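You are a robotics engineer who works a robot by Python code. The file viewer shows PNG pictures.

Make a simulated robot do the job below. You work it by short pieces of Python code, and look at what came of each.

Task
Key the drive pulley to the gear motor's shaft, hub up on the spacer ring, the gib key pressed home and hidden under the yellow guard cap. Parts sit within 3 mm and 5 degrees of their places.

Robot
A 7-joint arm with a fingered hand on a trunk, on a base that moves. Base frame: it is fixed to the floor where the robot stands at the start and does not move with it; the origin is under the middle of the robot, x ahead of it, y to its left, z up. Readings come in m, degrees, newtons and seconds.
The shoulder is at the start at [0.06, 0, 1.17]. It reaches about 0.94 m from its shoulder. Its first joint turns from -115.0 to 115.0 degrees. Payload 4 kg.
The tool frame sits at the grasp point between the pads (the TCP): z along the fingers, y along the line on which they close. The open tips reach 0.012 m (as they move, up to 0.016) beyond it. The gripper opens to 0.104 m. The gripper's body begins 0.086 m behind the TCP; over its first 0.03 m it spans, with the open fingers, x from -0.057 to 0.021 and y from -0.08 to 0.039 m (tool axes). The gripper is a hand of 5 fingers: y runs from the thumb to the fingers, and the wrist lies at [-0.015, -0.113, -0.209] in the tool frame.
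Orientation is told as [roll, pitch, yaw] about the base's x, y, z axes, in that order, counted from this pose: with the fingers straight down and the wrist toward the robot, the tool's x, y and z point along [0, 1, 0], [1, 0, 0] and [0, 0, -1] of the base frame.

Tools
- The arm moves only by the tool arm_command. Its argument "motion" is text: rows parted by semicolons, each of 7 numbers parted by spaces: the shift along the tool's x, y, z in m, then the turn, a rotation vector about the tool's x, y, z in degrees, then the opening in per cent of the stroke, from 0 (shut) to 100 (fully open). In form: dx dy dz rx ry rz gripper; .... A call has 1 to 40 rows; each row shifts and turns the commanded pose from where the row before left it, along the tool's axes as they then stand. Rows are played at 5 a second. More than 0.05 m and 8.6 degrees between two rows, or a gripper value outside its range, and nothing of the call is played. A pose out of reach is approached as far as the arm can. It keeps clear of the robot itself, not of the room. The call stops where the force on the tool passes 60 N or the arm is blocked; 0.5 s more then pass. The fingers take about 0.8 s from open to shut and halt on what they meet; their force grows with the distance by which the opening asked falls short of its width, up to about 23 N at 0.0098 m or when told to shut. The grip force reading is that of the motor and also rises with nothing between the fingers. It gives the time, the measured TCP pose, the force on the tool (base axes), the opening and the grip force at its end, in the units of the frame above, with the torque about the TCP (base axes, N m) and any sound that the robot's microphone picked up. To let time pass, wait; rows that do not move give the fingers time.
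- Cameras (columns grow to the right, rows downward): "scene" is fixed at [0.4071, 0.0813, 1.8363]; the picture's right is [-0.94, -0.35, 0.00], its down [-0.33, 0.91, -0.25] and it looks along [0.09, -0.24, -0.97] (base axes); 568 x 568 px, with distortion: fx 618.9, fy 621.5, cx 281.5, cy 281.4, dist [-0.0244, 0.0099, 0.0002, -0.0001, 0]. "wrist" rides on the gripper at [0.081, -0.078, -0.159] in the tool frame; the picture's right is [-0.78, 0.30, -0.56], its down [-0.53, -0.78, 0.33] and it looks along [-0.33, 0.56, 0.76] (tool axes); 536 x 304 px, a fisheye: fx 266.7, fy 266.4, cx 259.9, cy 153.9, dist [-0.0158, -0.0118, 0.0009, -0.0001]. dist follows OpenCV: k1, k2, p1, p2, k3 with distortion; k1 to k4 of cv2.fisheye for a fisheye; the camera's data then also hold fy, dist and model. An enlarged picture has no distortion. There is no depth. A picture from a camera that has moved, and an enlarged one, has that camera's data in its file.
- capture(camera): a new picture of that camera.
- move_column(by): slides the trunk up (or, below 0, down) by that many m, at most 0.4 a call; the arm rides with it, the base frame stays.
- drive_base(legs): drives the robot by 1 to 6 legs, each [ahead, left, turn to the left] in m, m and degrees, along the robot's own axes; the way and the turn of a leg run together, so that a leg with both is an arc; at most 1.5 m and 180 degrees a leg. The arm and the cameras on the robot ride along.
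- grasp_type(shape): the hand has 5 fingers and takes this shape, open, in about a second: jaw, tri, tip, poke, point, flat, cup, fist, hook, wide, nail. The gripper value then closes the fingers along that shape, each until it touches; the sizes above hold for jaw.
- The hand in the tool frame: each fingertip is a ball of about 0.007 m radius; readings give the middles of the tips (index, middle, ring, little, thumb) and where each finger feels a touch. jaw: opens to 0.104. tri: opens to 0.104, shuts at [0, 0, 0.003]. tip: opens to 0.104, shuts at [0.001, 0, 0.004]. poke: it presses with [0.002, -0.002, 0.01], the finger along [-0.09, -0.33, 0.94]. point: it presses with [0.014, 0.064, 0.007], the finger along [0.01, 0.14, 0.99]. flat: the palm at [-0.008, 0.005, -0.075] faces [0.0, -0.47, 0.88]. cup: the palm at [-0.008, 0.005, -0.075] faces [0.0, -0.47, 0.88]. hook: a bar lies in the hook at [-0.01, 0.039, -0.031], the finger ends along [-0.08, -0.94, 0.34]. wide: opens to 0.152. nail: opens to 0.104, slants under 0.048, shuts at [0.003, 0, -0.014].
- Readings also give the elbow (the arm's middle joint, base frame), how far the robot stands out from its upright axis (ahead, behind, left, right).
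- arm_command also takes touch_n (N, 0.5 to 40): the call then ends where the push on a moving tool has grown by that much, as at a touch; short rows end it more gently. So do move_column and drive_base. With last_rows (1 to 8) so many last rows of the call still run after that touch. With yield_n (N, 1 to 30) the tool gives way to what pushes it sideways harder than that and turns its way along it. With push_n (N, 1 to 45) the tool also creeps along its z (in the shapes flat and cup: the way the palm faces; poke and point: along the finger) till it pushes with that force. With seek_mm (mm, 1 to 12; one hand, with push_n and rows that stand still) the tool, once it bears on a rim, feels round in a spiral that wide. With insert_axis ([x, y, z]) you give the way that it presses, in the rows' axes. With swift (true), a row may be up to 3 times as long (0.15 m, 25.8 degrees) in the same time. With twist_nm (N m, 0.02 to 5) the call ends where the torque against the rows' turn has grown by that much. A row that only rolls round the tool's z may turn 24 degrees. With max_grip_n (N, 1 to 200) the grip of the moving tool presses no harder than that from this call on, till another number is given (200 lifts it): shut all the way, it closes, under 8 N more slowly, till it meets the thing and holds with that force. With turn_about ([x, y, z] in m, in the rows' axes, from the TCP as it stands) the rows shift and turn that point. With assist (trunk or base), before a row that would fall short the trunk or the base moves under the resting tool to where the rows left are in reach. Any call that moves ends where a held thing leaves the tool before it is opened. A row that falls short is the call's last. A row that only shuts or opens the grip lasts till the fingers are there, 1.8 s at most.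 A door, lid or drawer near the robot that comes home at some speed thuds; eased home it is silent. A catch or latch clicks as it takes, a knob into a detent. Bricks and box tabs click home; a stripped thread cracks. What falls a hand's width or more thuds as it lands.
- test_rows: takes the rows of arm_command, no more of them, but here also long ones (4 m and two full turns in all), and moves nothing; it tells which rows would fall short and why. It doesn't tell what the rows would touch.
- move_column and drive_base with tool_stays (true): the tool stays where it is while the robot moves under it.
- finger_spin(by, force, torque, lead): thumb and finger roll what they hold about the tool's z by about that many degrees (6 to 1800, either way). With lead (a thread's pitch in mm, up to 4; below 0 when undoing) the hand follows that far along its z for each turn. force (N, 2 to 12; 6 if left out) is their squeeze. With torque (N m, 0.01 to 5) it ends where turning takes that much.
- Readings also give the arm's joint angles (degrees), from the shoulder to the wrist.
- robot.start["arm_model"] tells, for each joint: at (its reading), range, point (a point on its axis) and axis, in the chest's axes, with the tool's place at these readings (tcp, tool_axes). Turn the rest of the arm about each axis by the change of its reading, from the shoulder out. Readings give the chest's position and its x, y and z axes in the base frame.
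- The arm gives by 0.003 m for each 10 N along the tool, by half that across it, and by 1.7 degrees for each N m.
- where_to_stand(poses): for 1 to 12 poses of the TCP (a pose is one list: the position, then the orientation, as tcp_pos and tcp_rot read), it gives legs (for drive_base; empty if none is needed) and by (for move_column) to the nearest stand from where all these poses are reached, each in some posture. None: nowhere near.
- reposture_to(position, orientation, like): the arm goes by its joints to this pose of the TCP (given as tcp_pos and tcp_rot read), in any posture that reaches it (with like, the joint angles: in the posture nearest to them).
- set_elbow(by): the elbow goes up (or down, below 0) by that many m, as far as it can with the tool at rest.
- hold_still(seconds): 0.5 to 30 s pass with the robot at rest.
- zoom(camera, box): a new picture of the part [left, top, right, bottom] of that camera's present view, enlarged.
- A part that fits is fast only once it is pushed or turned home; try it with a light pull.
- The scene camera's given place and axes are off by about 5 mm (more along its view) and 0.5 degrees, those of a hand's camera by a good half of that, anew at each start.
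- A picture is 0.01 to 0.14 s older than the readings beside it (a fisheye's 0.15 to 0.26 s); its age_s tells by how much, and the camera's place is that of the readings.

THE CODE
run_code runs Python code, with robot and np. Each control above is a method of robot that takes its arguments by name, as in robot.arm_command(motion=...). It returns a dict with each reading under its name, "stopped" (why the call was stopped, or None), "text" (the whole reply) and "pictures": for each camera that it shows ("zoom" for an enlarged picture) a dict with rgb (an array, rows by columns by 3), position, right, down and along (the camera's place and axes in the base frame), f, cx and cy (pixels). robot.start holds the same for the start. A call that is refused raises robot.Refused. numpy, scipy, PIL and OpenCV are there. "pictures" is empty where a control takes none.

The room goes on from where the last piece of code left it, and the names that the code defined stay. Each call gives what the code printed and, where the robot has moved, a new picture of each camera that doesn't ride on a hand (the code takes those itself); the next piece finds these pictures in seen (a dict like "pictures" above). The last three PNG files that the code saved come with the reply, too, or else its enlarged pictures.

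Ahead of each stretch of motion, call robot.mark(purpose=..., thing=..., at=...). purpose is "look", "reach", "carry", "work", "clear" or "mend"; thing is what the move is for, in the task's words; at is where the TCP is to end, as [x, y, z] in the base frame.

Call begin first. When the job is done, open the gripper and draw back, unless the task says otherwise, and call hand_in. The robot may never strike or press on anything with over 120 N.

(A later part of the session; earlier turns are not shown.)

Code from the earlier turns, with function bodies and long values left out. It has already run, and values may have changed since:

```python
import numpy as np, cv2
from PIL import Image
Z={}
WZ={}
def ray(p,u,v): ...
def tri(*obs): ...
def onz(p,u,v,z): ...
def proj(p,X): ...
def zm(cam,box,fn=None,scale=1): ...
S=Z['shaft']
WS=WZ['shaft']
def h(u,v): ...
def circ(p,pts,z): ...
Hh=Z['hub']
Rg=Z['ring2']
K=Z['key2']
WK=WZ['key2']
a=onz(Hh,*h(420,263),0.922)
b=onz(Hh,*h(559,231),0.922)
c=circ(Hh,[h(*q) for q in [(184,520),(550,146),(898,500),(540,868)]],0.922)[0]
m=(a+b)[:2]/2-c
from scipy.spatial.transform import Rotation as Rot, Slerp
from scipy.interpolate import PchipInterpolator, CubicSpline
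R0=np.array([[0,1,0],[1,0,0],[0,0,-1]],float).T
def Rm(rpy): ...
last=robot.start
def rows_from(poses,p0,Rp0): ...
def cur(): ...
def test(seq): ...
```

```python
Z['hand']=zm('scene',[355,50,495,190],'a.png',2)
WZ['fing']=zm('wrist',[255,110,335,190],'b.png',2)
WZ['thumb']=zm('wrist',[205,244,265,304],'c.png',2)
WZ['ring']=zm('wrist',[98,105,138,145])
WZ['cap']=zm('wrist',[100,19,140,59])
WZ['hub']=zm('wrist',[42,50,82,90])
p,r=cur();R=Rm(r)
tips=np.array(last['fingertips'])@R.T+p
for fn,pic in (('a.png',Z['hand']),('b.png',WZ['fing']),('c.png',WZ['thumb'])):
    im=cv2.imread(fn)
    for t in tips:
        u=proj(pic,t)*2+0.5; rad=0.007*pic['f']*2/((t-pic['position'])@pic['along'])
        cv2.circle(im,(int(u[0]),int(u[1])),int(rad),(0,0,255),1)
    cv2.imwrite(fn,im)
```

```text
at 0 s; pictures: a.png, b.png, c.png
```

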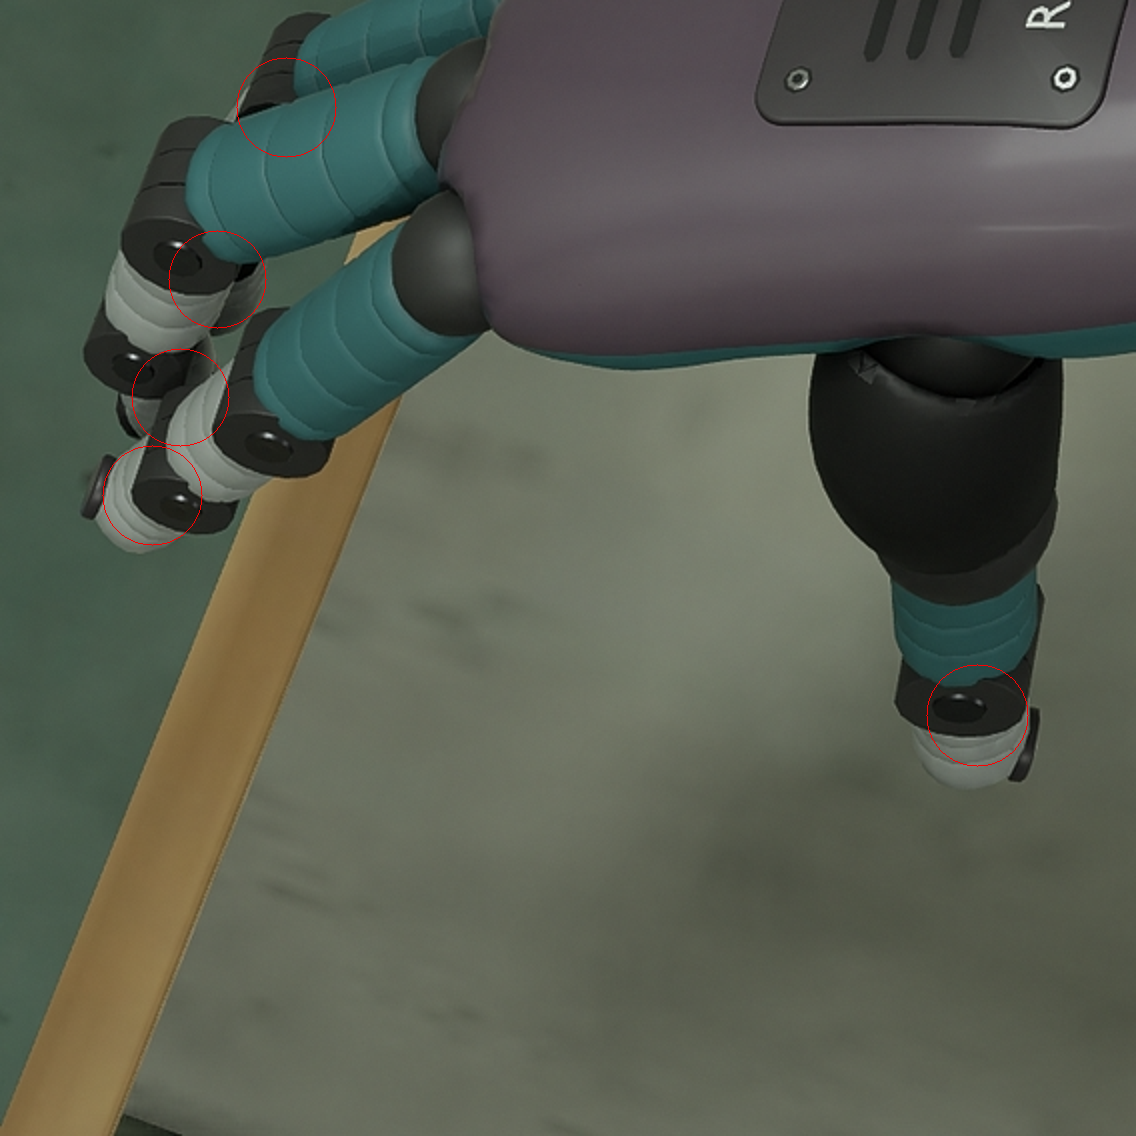

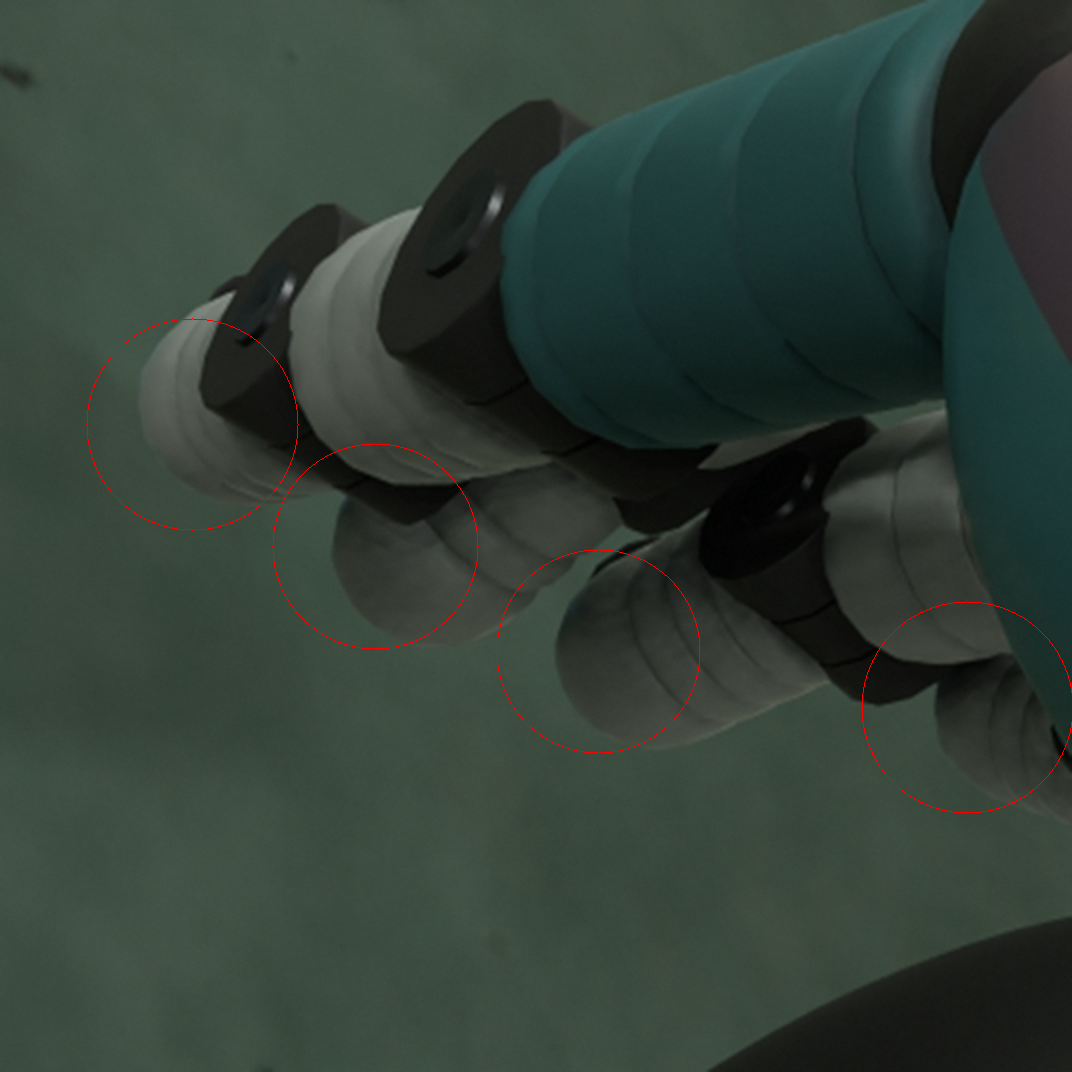

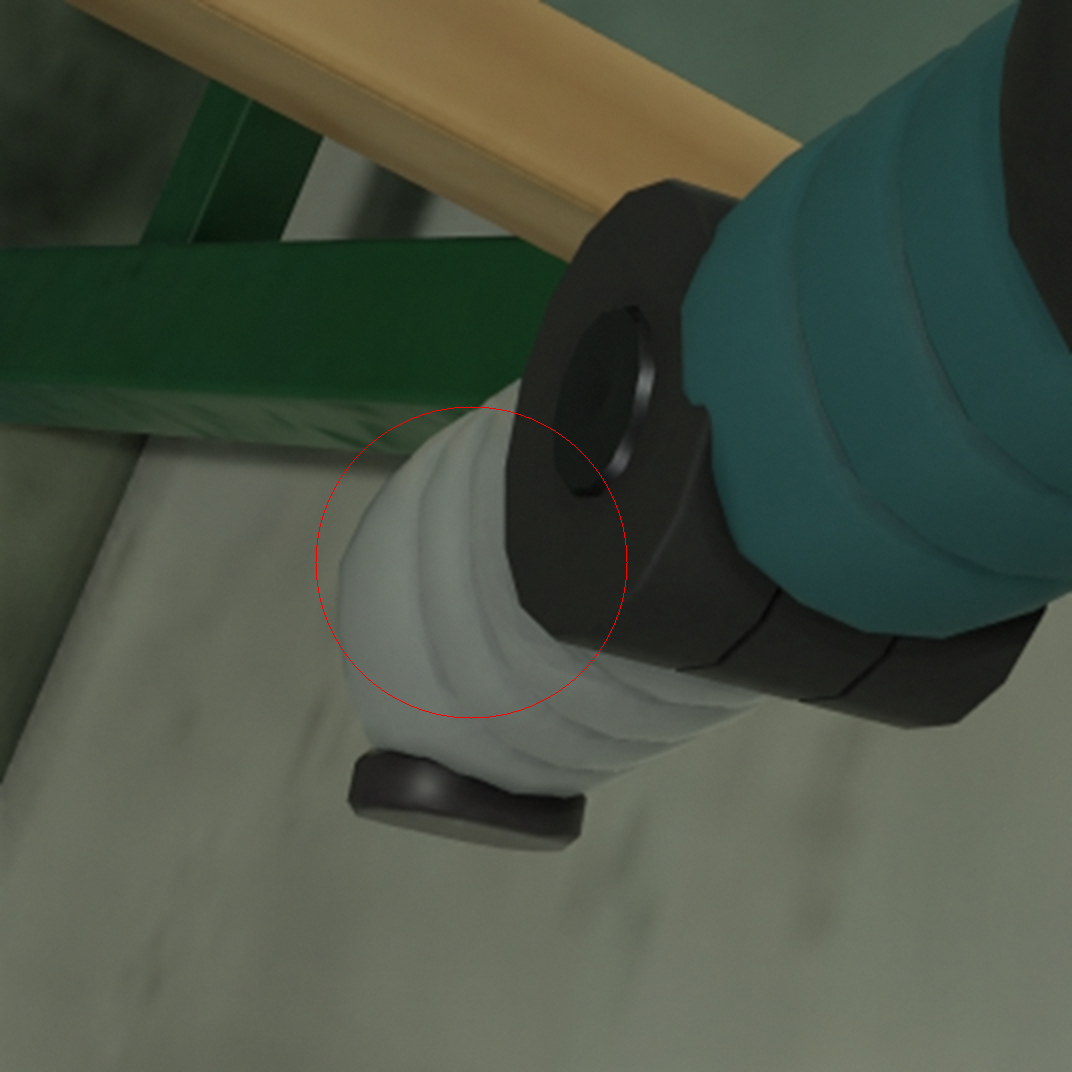

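```python
G={'g':100.0}
def show(r,keys=('stopped','time_s','tcp_pos','tcp_rot','ft_force','ft_torque','finger_gap','grip_force','fingertips','joint angles')):
    print(r['text'])
def plan(wps,g1=None,vmax=0.04,wmax=7.0,start=None,nmin=2):
    """wps: list of (pos, rpy); smooth spline through them with eased timing"""
    p0,r0=start if start is not None else cur()
    P=np.array([p0]+[w[0] for w in wps],float)
    A=np.array([r0]+[([0,0,w[1]] if np.isscalar(w[1]) else w[1]) for w in wps],float)
    seg=np.maximum(np.linalg.norm(np.diff(P,axis=0),axis=1)/vmax,np.linalg.norm(np.diff(A,axis=0),axis=1)/wmax)+1e-6
    s=np.r_[0,np.cumsum(seg)]
    f=PchipInterpolator(s,np.c_[P,A])
    ss=np.linspace(0,s[-1],400);Y=f(ss)
    c=np.r_[0,np.cumsum(np.maximum(np.linalg.norm(np.diff(Y[:,:3],axis=0),axis=1)/vmax,np.linalg.norm(np.diff(Y[:,3:],axis=0),axis=1)/wmax)+1e-9)]
    L=c[-1]; n=max(nmin,int(np.ceil(L+2.0)))
    v=np.ones(n); 
    for i,k in enumerate((0.33,0.67)):
        if n>2*i+1: v[i]=min(v[i],k);v[-1-i]=min(v[-1-i],k)
    t=np.cumsum(v)/v.sum()*L
    Y=f(np.interp(t,c,ss))
    g0=G['g'];g1=g0 if g1 is None else g1
    return [(y[:3],Rm(y[3:]),g0+(g1-g0)*min(1,(i+1)/max(1,0.7*n))) for i,y in enumerate(Y)],p0,Rm(r0)
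def run(poses,p0,Rp0,**kw):
    global last
    last=robot.arm_command(motion=rows_from(poses,p0,Rp0),**kw)
    G['g']=poses[-1][2]
    print(last['text']);return last
def move(wps,g1=None,vmax=0.04,wmax=7.0,start=None,nmin=2,**kw):
    return run(*plan(wps,g1,vmax,wmax,start,nmin),**kw)
robot.mark(purpose='reach',thing='spacer ring',at=[0.519,-0.127,0.884])
last=robot.grasp_type(shape='tri');print(last['text'])
move([((0.505,-0.143,1.02),38),((0.519,-0.127,0.94),45)],g1=60)
w=robot.capture(camera='wrist')['pictures']['wrist'];W1=w
Image.fromarray(w['rgb']).resize((1072,608),Image.LANCZOS).save('w.png')
```

```text
time_s: 0.9
tcp_pos: [0.3763, -0.2989, 1.2165]
tcp_rot: [0.0, 0.1, -0.1]
ft_force: [-0.4, 0.1, 0.7]
ft_torque: [-0.03, 0.01, -0.03]
finger_gap: 0.102
grip_force: 0.0
shape: tri
fingertips: [[0.0074, 0.058, 0.0026], [-0.0084, 0.0591, 0.0047], [-0.0254, -0.0085, -0.0505], [-0.0363, -0.0098, -0.0545], [-0.0002, -0.059, 0.0014]]
joint angles: [51.5, 5.8, -6.2, 99.4, 37.2, 58.8, -72.8]
elbow: [0.0802, -0.0302, 1.5184]
trunk travel left (down, up): [-0.75, 0.24]
robot x, y, heading: [0.0001, -0.0005, -0.1]
stands out: [0.452, 0.276, 0.276, 0.366]
chest position: [0.0007, 0.0009, 1.1692]
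chest axes: [[1.0, 0.0, -0.0006], [0.0, 1.0, 0.0001], [0.0006, -0.0001, 1.0]]
time_s: 4.5
tcp_pos: [0.5196, -0.1271, 0.9423]
tcp_rot: [0.0, -0.1, 45.2]
ft_force: [0.8, -1.4, -0.3]
ft_torque: [0.02, 0.04, 0.01]
finger_gap: 0.0624
grip_force: 0.1
shape: tri
fingertips: [[0.0081, 0.0375, 0.0035], [-0.0085, 0.0378, 0.0043], [-0.0257, -0.0064, -0.0557], [-0.0362, -0.0084, -0.0622], [0.0001, -0.0379, 0.0031]]
joint angles: [40.0, 42.8, 14.0, 100.8, 47.2, 37.0, -114.1]
elbow: [0.2417, -0.1543, 1.4268]
joints allow a turn about the tool's z of: [30.0, -150.0]
trunk travel left (down, up): [-0.75, 0.24]
robot x, y, heading: [0.0001, -0.0005, -0.1]
stands out: [0.581, 0.276, 0.276, 0.277]
chest position: [0.0019, 0.0004, 1.1711]
chest axes: [[1.0, 0.0, -0.0014], [0.0, 1.0, 0.0002], [0.0014, -0.0002, 1.0]]
at 5 s; pictures: scene, w.png
```

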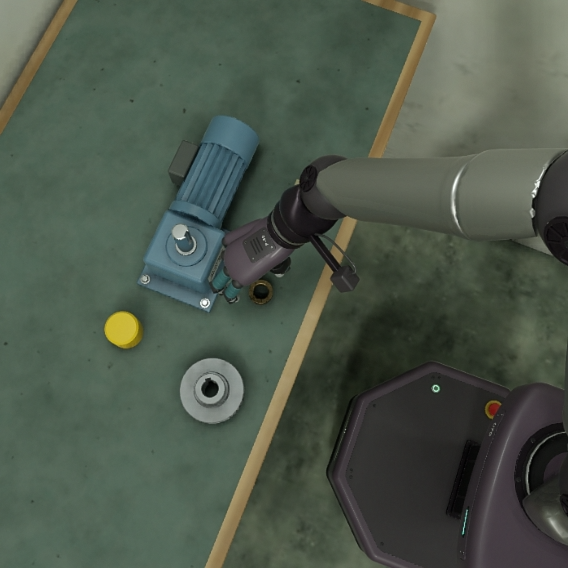

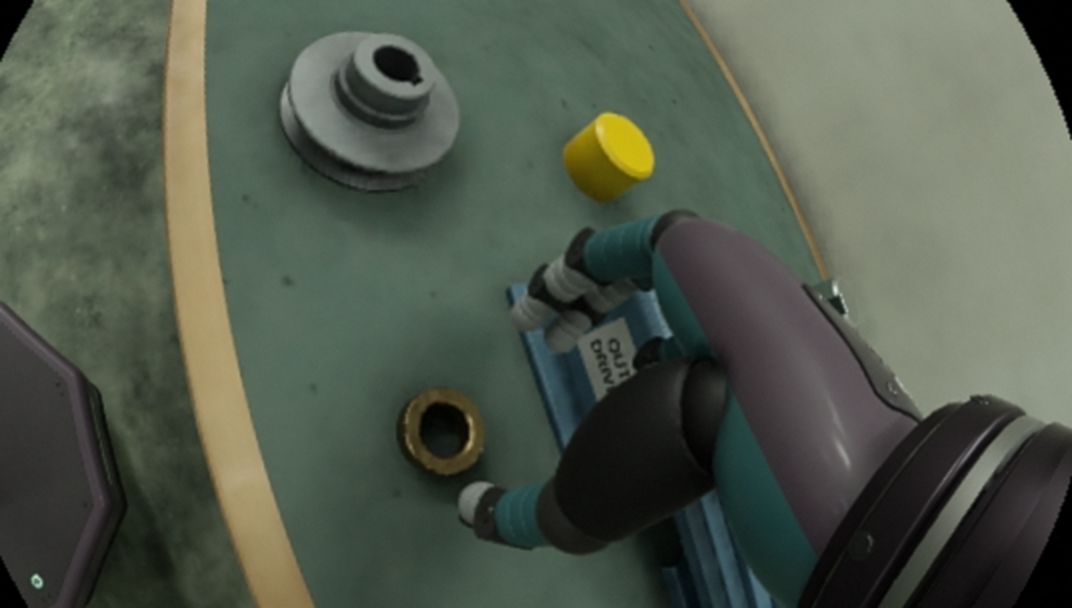

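```python
V1={}
V1['ring']=zm('wrist',[190,185,252,247],'a.png',2)
V1['hub']=zm('wrist',[130,0,240,110],'b.png',2)
V1['cap']=zm('wrist',[275,48,335,108],'c.png',2)
V1['sring']=zm('scene',[215,255,295,335])
print(tri((V1['ring'],268,268),(Z['ring'],282,277)))
```

```text
(array([ 0.5199, -0.1288,  0.8753]), [array([-0.0003,  0.0005, -0.0001]), array([ 0.0003, -0.0005,  0.0001])])
at 5 s; pictures: a.png, b.png, c.png
```

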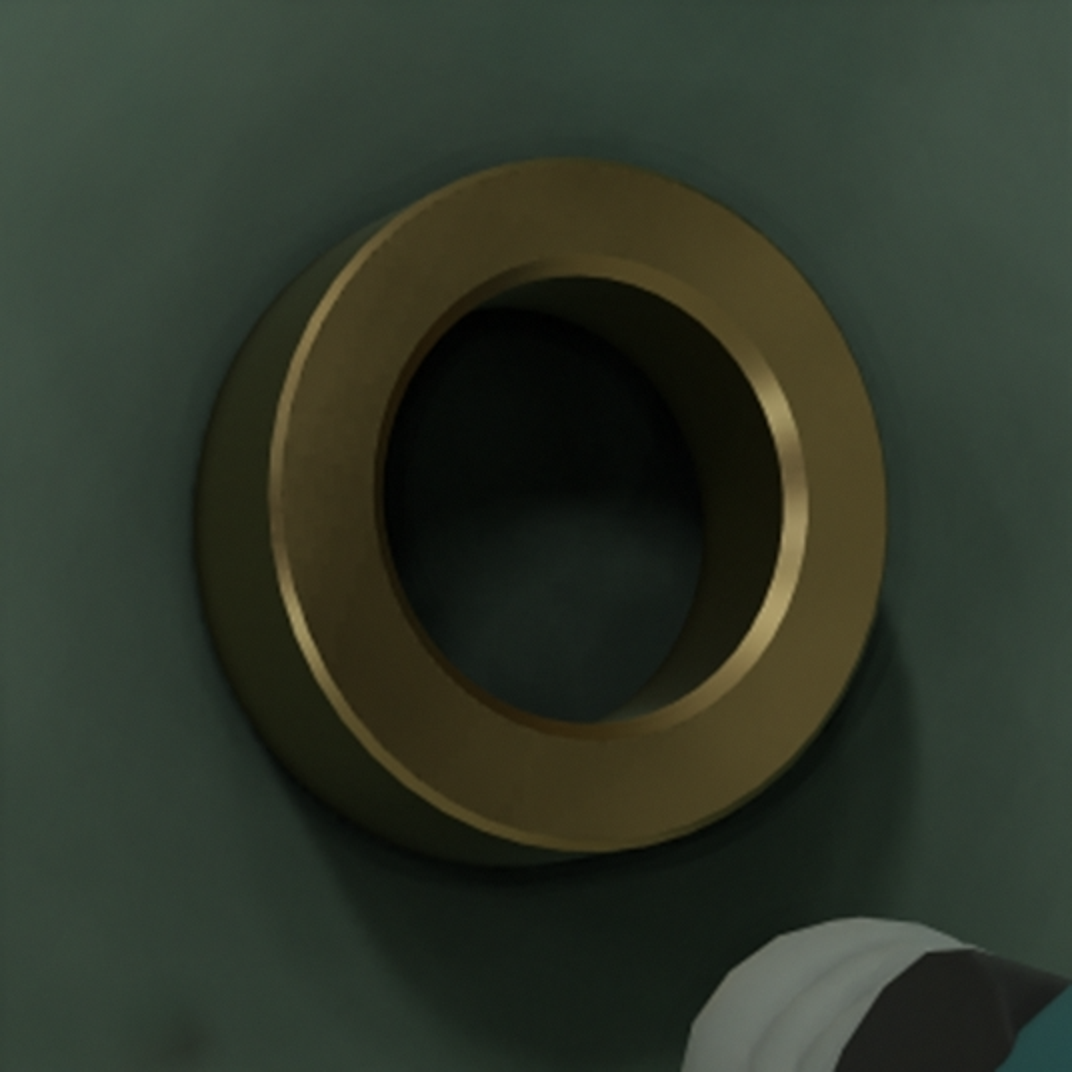

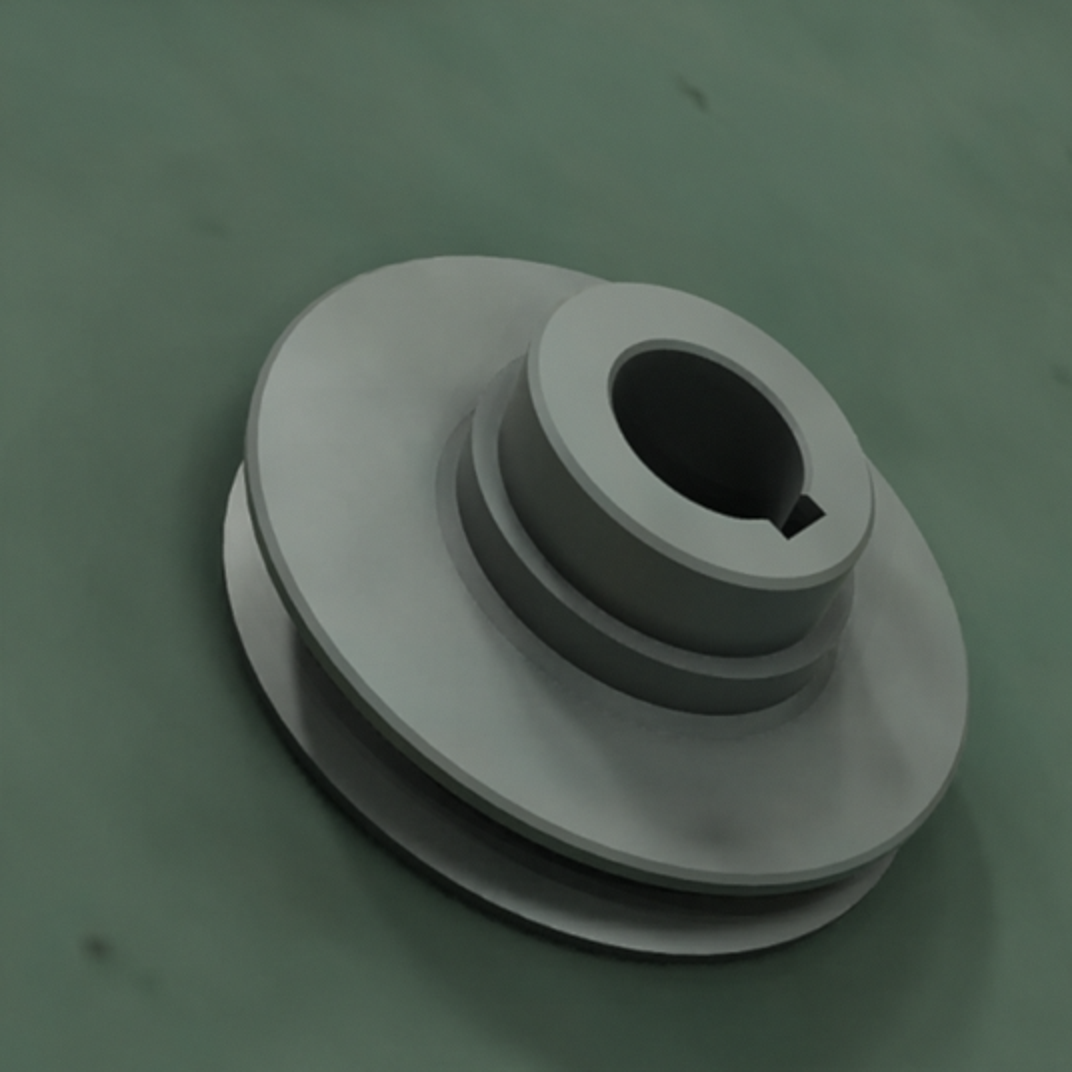

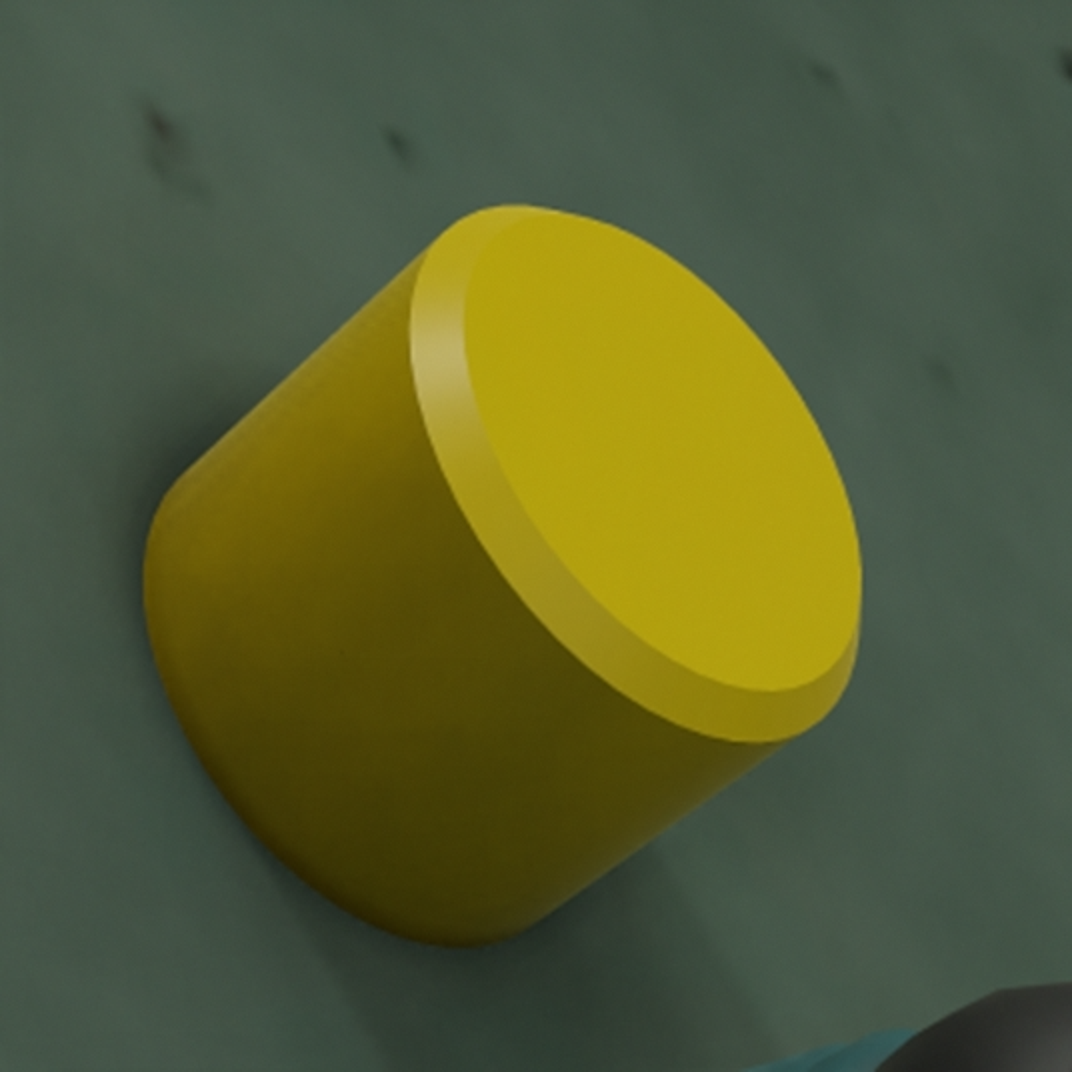

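```python
from scipy.ndimage import map_coordinates, gaussian_filter
from scipy.optimize import least_squares
def edges(p,seeds,z,win=2.5,n=90,ang=None,minc=1.0,tol=0.6):
    c,r,_=circ(p,seeds,z)
    im=gaussian_filter(p['rgb'].astype(float),(0.7,0.7,0))
    th=np.linspace(0,2*np.pi,n,endpoint=False) if ang is None else np.radians(np.linspace(ang[0],ang[1],n))
    for it in range(2):
        X=np.c_[c[0]+r*np.cos(th),c[1]+r*np.sin(th),np.full(n,z)]
        U=proj(p,X);T=proj(p,np.c_[c[0]+r*np.cos(th+.01),c[1]+r*np.sin(th+.01),np.full(n,z)])-U
        N=np.c_[T[:,1],-T[:,0]];N/=np.linalg.norm(N,axis=1)[:,None]
        s=np.arange(-win,win+.01,.1);pts=[]
        for u,nn in zip(U,N):
            if not(4<u[0]<im.shape[1]-5 and 4<u[1]<im.shape[0]-5): continue
            def sm(o): 
                q=u+np.outer(s+o,nn);return np.array([map_coordinates(im[...,k],[q[:,1],q[:,0]],order=1) for k in range(3)])
            g=np.linalg.norm(sm(.6)-sm(-.6),axis=0);i=g.argmax()
            if 0<i<len(s)-1 and g[i]>minc: pts.append(u+s[i]*nn)
        pts=np.array(pts)
        for k in range(4):
            c,r,_=circ(p,pts,z)
            P=np.array([onz(p,*q,z)[:2] for q in pts]);d=P-c;Q=np.c_[c+d/np.linalg.norm(d,axis=1)[:,None]*r,np.full(len(P),z)]
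            e=np.linalg.norm(proj(p,Q)-pts,axis=1);keep=e<max(tol,np.percentile(e,80))
            pts=pts[keep]
        win=min(win,1.8)
    return pts,c,r,e[keep].std()
OBS=[] # (kind, view id, pic, feature name, pts)
def addc(view,p,name,seeds,z,**kw):
    pts,c,r,e=edges(p,seeds,z,**kw);print(view,name,len(pts),c,round(r,5),round(e,2))
    OBS.append(('c',view,p,name,pts))
def addp(view,p,name,u,v): OBS.append(('p',view,p,name,np.array([[u,v]],float)))
def seedsof(p,c,r,z): return proj(p,np.array([[c[0]+r*np.cos(t),c[1]+r*np.sin(t),z] for t in np.arange(6)]))
H=lambda L:[h(*q) for q in L]
addc('S',Rg,'ringin',H([(294,545),(562,288),(825,545),(560,803)]),0.882)
addc('S',Hh,'hubtop',H([(184,520),(550,146),(898,500),(540,868)]),0.922)
addc('S',Hh,'borech',H([(321,510),(761,500),(535,728),(600,288)]),0.922)
addc('S',Z['cap'],'captop',[(123,275),(275,131),(407,265),(255,410)],0.9155)
addc('S',S,'shafttop',H([(243,380),(460,184),(658,335),(440,574),(305,240),(600,235),(300,520)]),1.0253,ang=(-140,100))
addc('W1',V1['ring'],'ringin',H([(375,480),(575,253),(808,500),(600,738)]),0.882)
addc('W1',V1['hub'],'hubtop',H([(538,360),(620,283),(869,490),(780,577),(600,490)]),0.922)
addc('W1',V1['hub'],'borech',H([(607,390),(665,339),(811,465),(700,508)]),0.922)
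addc('W1',V1['cap'],'captop',H([(464,320),(550,212),(861,580),(770,690),(600,600)]),0.9155)
for i,k in enumerate(['ring','hub','cap']): Image.fromarray(WZ[k]['rgb']).resize((1072,1072),Image.BICUBIC).save('abc'[i]+'.png')
```

```text
S ringin 54 [ 0.519  -0.1268] 0.01345 0.08
S hubtop 36 [0.5326 0.044 ] 0.02115 0.04
S borech 34 [0.5326 0.044 ] 0.01308 0.09
S captop 82 [0.6934 0.0061] 0.02268 0.12
S shafttop 71 [ 0.6374 -0.1363] 0.01017 0.12
W1 ringin 70 [ 0.5215 -0.128 ] 0.01431 0.13
W1 hubtop 76 [0.5334 0.05  ] 0.02228 0.14
W1 borech 78 [0.5335 0.05  ] 0.01372 0.13
W1 captop 56 [0.7011 0.0104] 0.02386 0.12
at 5 s; pictures: a.png, b.png, c.png
```

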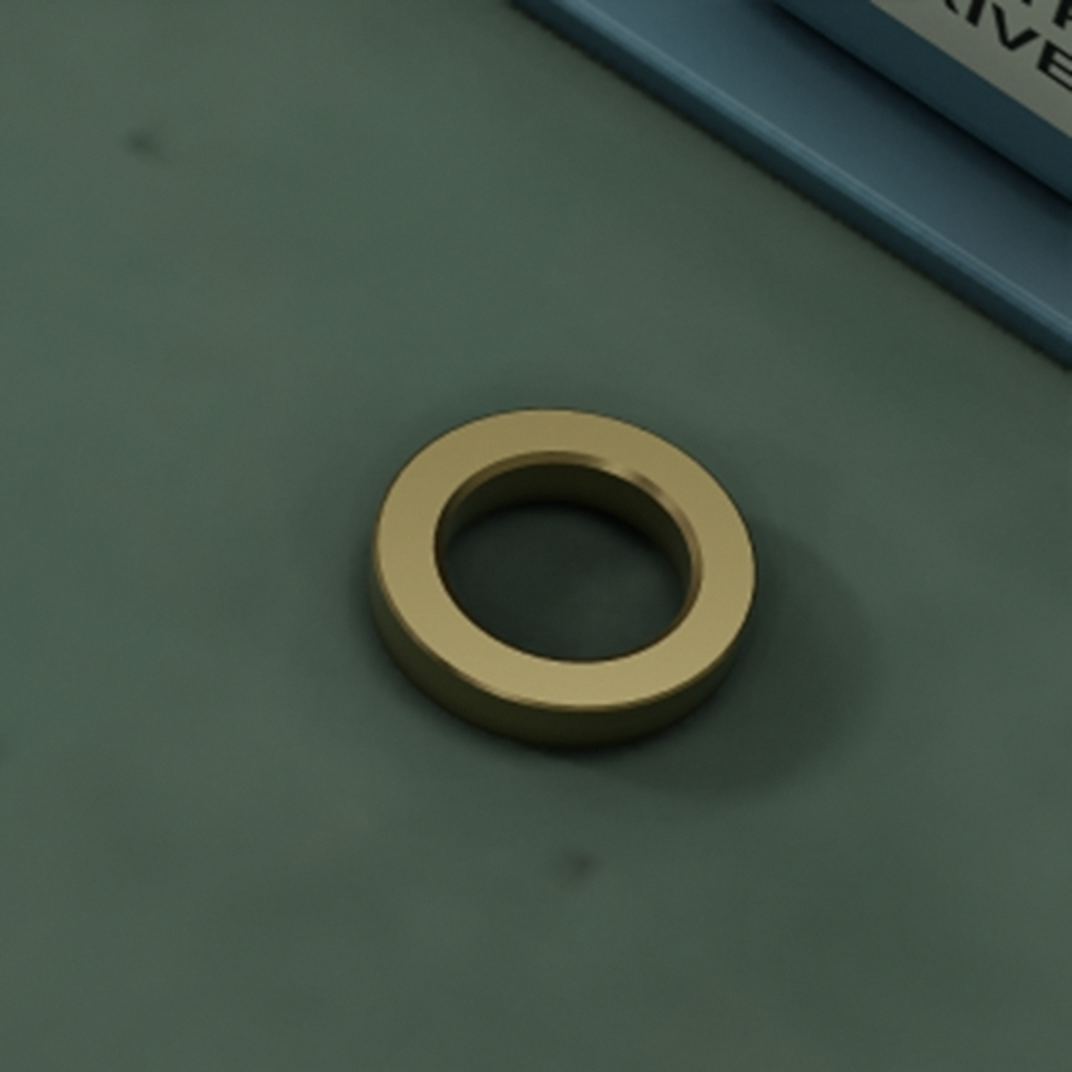

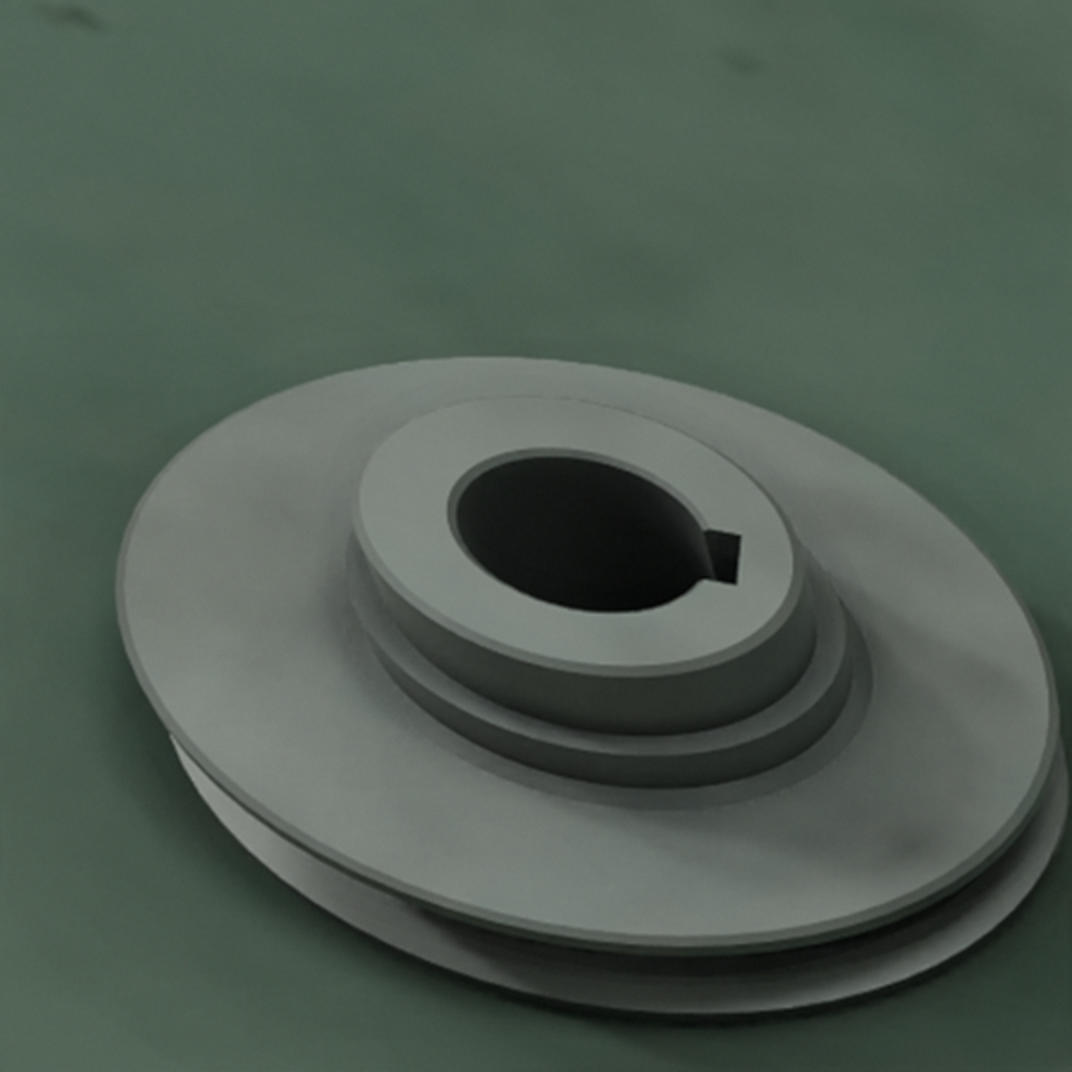

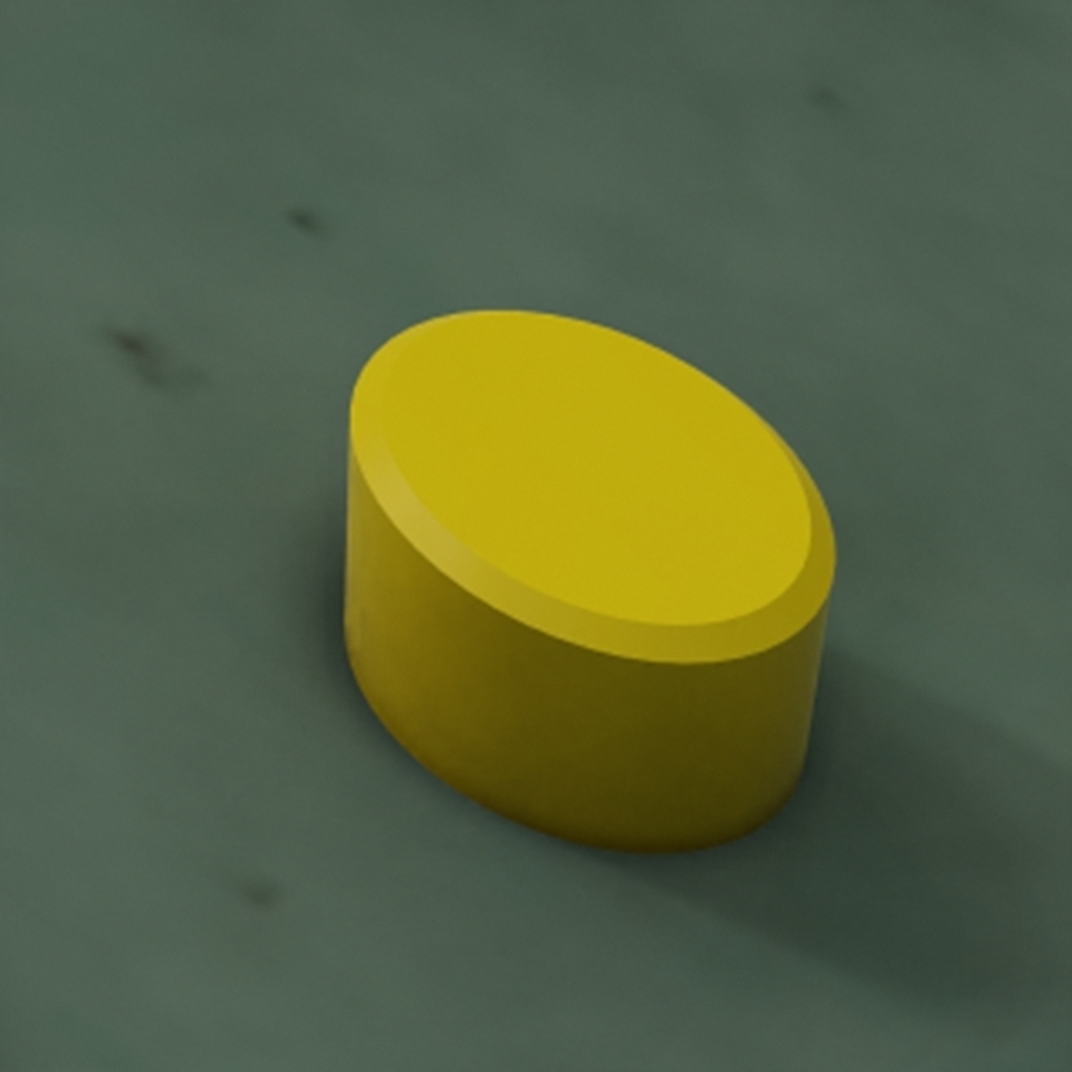

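```python
addc('W0',WZ['ring'],'ringin',H([(434,550),(550,451),(703,570),(580,661)]),0.883)
addc('W0',WZ['hub'],'hubtop',H([(359,500),(540,398),(793,560),(620,665)]),0.922)
addc('W0',WZ['hub'],'borech',H([(447,510),(550,447),(690,505),(620,612)]),0.922)
addc('W0',WZ['cap'],'captop',H([(385,420),(520,312),(811,525),(680,625),(500,570)]),0.9155)
addc('W0',WS,'shafttop',H([(517,360),(580,302),(724,420),(660,474),(670,335)]),1.0253,ang=(-140,100))
for n,a,b in [('boltA',(Z['motor'],354,531),(WZ['motor'],121,343)),
 ('boltB',(Z['motor'],489,224),(WZ['motor'],361,503)),
 ('blk1',(K,*h(346,162)),(WK,*h(718,539))),
 ('blk2',(K,*h(1059,432)),(WK,*h(577,796))),
 ('blk4',(K,*h(5,960)),(WK,*h(398,337))),
 ('keyt2',(K,*h(610,540)),(WK,*h(537,504))),
 ('keyt1',(K,*h(463,487)),(WK,*h(567,452))),
 ('kwb1',(S,*h(729,770)),(WS,*h(445,635))),
 ('kwb2',(S,*h(793,620)),(WS,*h(514,684))),
 ('pk1',(Hh,*h(420,263)),(WZ['hub'],*h(741,535))),
 ('pk2',(Hh,*h(559,231)),(WZ['hub'],*h(738,584))),
 ]:
    addp('S',a[0],n,a[1],a[2]);addp('W0',b[0],n,b[1],b[2])
addp('W1',V1['hub'],'pk1',*h(826,515));addp('W1',V1['hub'],'pk2',*h(788,540))
def corr(p,e,e2=None):
    """e: camera-frame (t, rotvec) correction; e2: base-frame per-view correction"""
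    C=np.c_[p['right'],p['down'],p['along']]
    U,_,Vt=np.linalg.svd(C);C=U@Vt
    q=dict(p);pos=p['position']+C@e[:3];C=C@Rot.from_rotvec(e[3:6]).as_matrix()
    if e2 is not None: pos=pos+e2[:3];C=Rot.from_rotvec(e2[3:6]).as_matrix()@C
    q['position']=pos;q['right'],q['down'],q['along']=C.T
    return q
def rays(p,pts):
    d=p['along']+np.outer((pts[:,0]-p['cx'])/p['f'],p['right'])+np.outer((pts[:,1]-p['cy'])/p['f'],p['down'])
    return d/np.linalg.norm(d,axis=1)[:,None]
FIX=[] # (view,pic,u,v,Xworld,sigma m)
FEAT={}
def ba(sp=0.0005,sr=0.1,verbose=True,prior=None):
    global ES,EW,EV
    names=[];x0=[];idx={}
    views=sorted({o[1] for o in OBS if o[1]!='S'})
    n=12+6*len(views)
    for o in OBS:
        if o[3] in idx: continue
        if o[3] in FEAT: v=list(FEAT[o[3]])
        elif o[0]=='c':
            z=ZG[o[3]];c,r,_=circ(o[2],o[4],z);v=[c[0],c[1],z,r]
        else: v=list(tri(*[(q[2],*q[4][0]) for q in OBS if q[3]==o[3]])[0])
        idx[o[3]]=(n+len(x0),len(v));x0+=v
    x0=np.r_[np.zeros(n),x0]
    def cam(x,view,p):
        if view=='S': return corr(p,x[:6])
        i=views.index(view);return corr(p,x[6:12],x[12+6*i:18+6*i])
    def res(x,rep=False):
        out=[x[:3]/[0.004,0.004,0.007],x[3:6]/np.radians(0.4),x[6:9]/0.003,x[9:12]/np.radians(0.3)]
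        for i in range(len(views)): out+=[x[12+6*i:15+6*i]/sp,x[15+6*i:18+6*i]/np.radians(sr)]
        for kind,view,p,name,pts in OBS:
            q=cam(x,view,p);i,m=idx[name];F=x[i:i+m]
            if kind=='p': e=(proj(q,F)-pts[0])/1.0
            else:
                d=rays(q,pts);P=q['position']+d*((F[2]-q['position'][2])/d[:,2])[:,None]
                dist=np.linalg.norm(F[:3]-q['position'])
                e=(np.linalg.norm(P[:,:2]-F[:2],axis=1)-F[3])/(dist/q['f'])/0.3*np.sqrt(6/len(pts))
            if rep: print(view,name,np.round(np.sqrt((e**2).mean()),2),end='; ')
            out.append(e)
        for view,p,u,v,X,sg in FIX:
            q=cam(x,view,p);e=(proj(q,X)-[u,v])*np.linalg.norm(X-q['position'])/q['f']/sg
            if rep: print('fix',view,e.round(2),end='; ')
            out.append(e)
        if prior:
            for name,k,val,sg in prior: out.append([(x[idx[name][0]+k]-val)/sg])
        return np.concatenate(out)
    s=least_squares(res,x0,x_scale=1e-3,loss='soft_l1');x=s.x
    cov=np.linalg.inv(s.jac.T@s.jac);sd=np.sqrt(np.diag(cov))
    ES,EW=x[:6],x[6:12];EV={v:x[12+6*i:18+6*i] for i,v in enumerate(views)}
    for k,(i,m) in idx.items(): FEAT[k]=x[i:i+m]
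    if verbose:
        res(x,True);print('\ncost',s.cost)
        print('scene',x[:3],np.degrees(x[3:6]),'wrist',x[6:9],np.degrees(x[9:12]),sd[6:9])
        for v in views: print(v,EV[v][:3],np.degrees(EV[v][3:]))
        for k,(i,m) in idx.items(): print(k,x[i:i+m].round(5),sd[i:i+3])
ZG=dict(ringin=0.882,hubtop=0.922,borech=0.922,captop=0.9155,shafttop=1.0253)
ba()
```

```text
W0 ringin 87 [ 0.5204 -0.1266] 0.01363 0.11
W0 hubtop 40 [0.532  0.0439] 0.02132 0.07
W0 borech 40 [0.5321 0.044 ] 0.0131 0.07
W0 captop 36 [0.6941 0.0058] 0.02286 0.12
W0 shafttop 71 [ 0.6393 -0.1378] 0.01115 0.15
S ringin 0.19; S hubtop 0.16; S borech 0.3; S captop 0.16; S shafttop 0.48; W1 ringin 0.24; W1 hubtop 0.21; W1 borech 0.24; W1 captop 0.34; W0 ringin 0.17; W0 hubtop 0.36; W0 borech 0.43; W0 captop 0.26; W0 shafttop 2.45; S boltA 0.62; W0 boltA 0.88; S boltB 0.75; W0 boltB 2.0; S blk1 0.09; W0 blk1 0.22; S blk2 0.16; W0 blk2 0.41; S blk4 0.02; W0 blk4 0.04; S keyt2 0.05; W0 keyt2 0.12; S keyt1 0.03; W0 keyt1 0.08; S kwb1 0.23; W0 kwb1 0.58; S kwb2 0.25; W0 kwb2 0.72; S pk1 0.1; W0 pk1 0.24; S pk2 0.4; W0 pk2 0.69; W1 pk1 0.24; W1 pk2 0.23; 
cost 119.50789904913313
scene [ 0.0005 -0.0056 -0.0003] [-0.1548  0.3519 -0.3176] wrist [-0.0001  0.0004  0.0004] [-0.1309 -0.2092  0.0328] [0.0018 0.0016 0.0024]
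W0 [-0.0001  0.     -0.    ] [-0.0043 -0.0457  0.0409]
W1 [0.0001 0.     0.    ] [-0.0329  0.0659 -0.0458]
ringin [ 0.5121 -0.1284  0.8972  0.0132] [0.0015 0.0017 0.0031]
hubtop [0.5259 0.0396 0.9306 0.021 ] [0.0016 0.0017 0.003 ]
borech [0.5259 0.0396 0.9307 0.0129] [0.0016 0.0017 0.003 ]
captop [0.6854 0.0027 0.9229 0.0225] [0.0019 0.0024 0.003 ]
shafttop [ 0.6312 -0.1388  1.0319  0.0102] [0.0018 0.0021 0.0029]
boltA [ 0.5868 -0.0808  0.8983] [0.0017 0.002  0.0032]
boltB [ 0.5841 -0.1947  0.8996] [0.0019 0.0021 0.0033]
blk1 [ 0.5222 -0.3197  0.9112] [0.002  0.0019 0.0032]
blk2 [ 0.4827 -0.3185  0.9112] [0.0019 0.0018 0.0032]
blk4 [ 0.5233 -0.2722  0.9113] [0.0019 0.0018 0.0031]
keyt2 [ 0.4991 -0.2919  0.9424] [0.0019 0.0018 0.0031]
keyt1 [ 0.507  -0.2922  0.9421] [0.0019 0.0018 0.0031]
kwb1 [ 0.6204 -0.1346  0.9949] [0.0017 0.0021 0.003 ]
kwb2 [ 0.6204 -0.143   0.9951] [0.0017 0.0021 0.003 ]
pk1 [0.5378 0.029  0.9306] [0.0016 0.0018 0.003 ]
pk2 [0.5309 0.0244 0.9307] [0.0016 0.0018 0.003 ]
at 5 s; pictures: none, as the robot has not moved
```

```python
OBS[:]=[o for o in OBS if not(o[1]=='W0' and o[3]=='shafttop')]
ba(verbose=False)
rr=[robot.capture(camera='wrist') for i in range(3)]
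print([list(r.keys()) for r in rr[:1]])
L1=last
V1['tips']=zm('wrist',[205,130,345,270])
V1['stips']=zm('scene',[205,240,305,340])
def draw(pic,pts,fn,rad=0.007,sc=2):
    im=cv2.resize(pic['rgb'][...,::-1],None,fx=sc,fy=sc,interpolation=cv2.INTER_CUBIC).copy()
    for t in pts:
        u=proj(pic,t)*sc+0.5; rd=rad*pic['f']*sc/((t-pic['position'])@pic['along'])
        cv2.circle(im,(int(u[0]),int(u[1])),int(rd),(0,0,255),1)
    cv2.imwrite(fn,im)
def tipsw(r): return np.array(r['fingertips'])@Rm(r['tcp_rot']).T+np.array(r['tcp_pos'])
draw(corr(V1['tips'],EW),tipsw(last),'a.png')
draw(corr(V1['stips'],ES),tipsw(last),'b.png')
draw(corr(Z['hand'],ES),tipsw(robot.start),'c.png')
```

```text
[['stopped', 'text', 'taken', 'pictures']]
at 5 s; pictures: a.png, b.png, c.png
```

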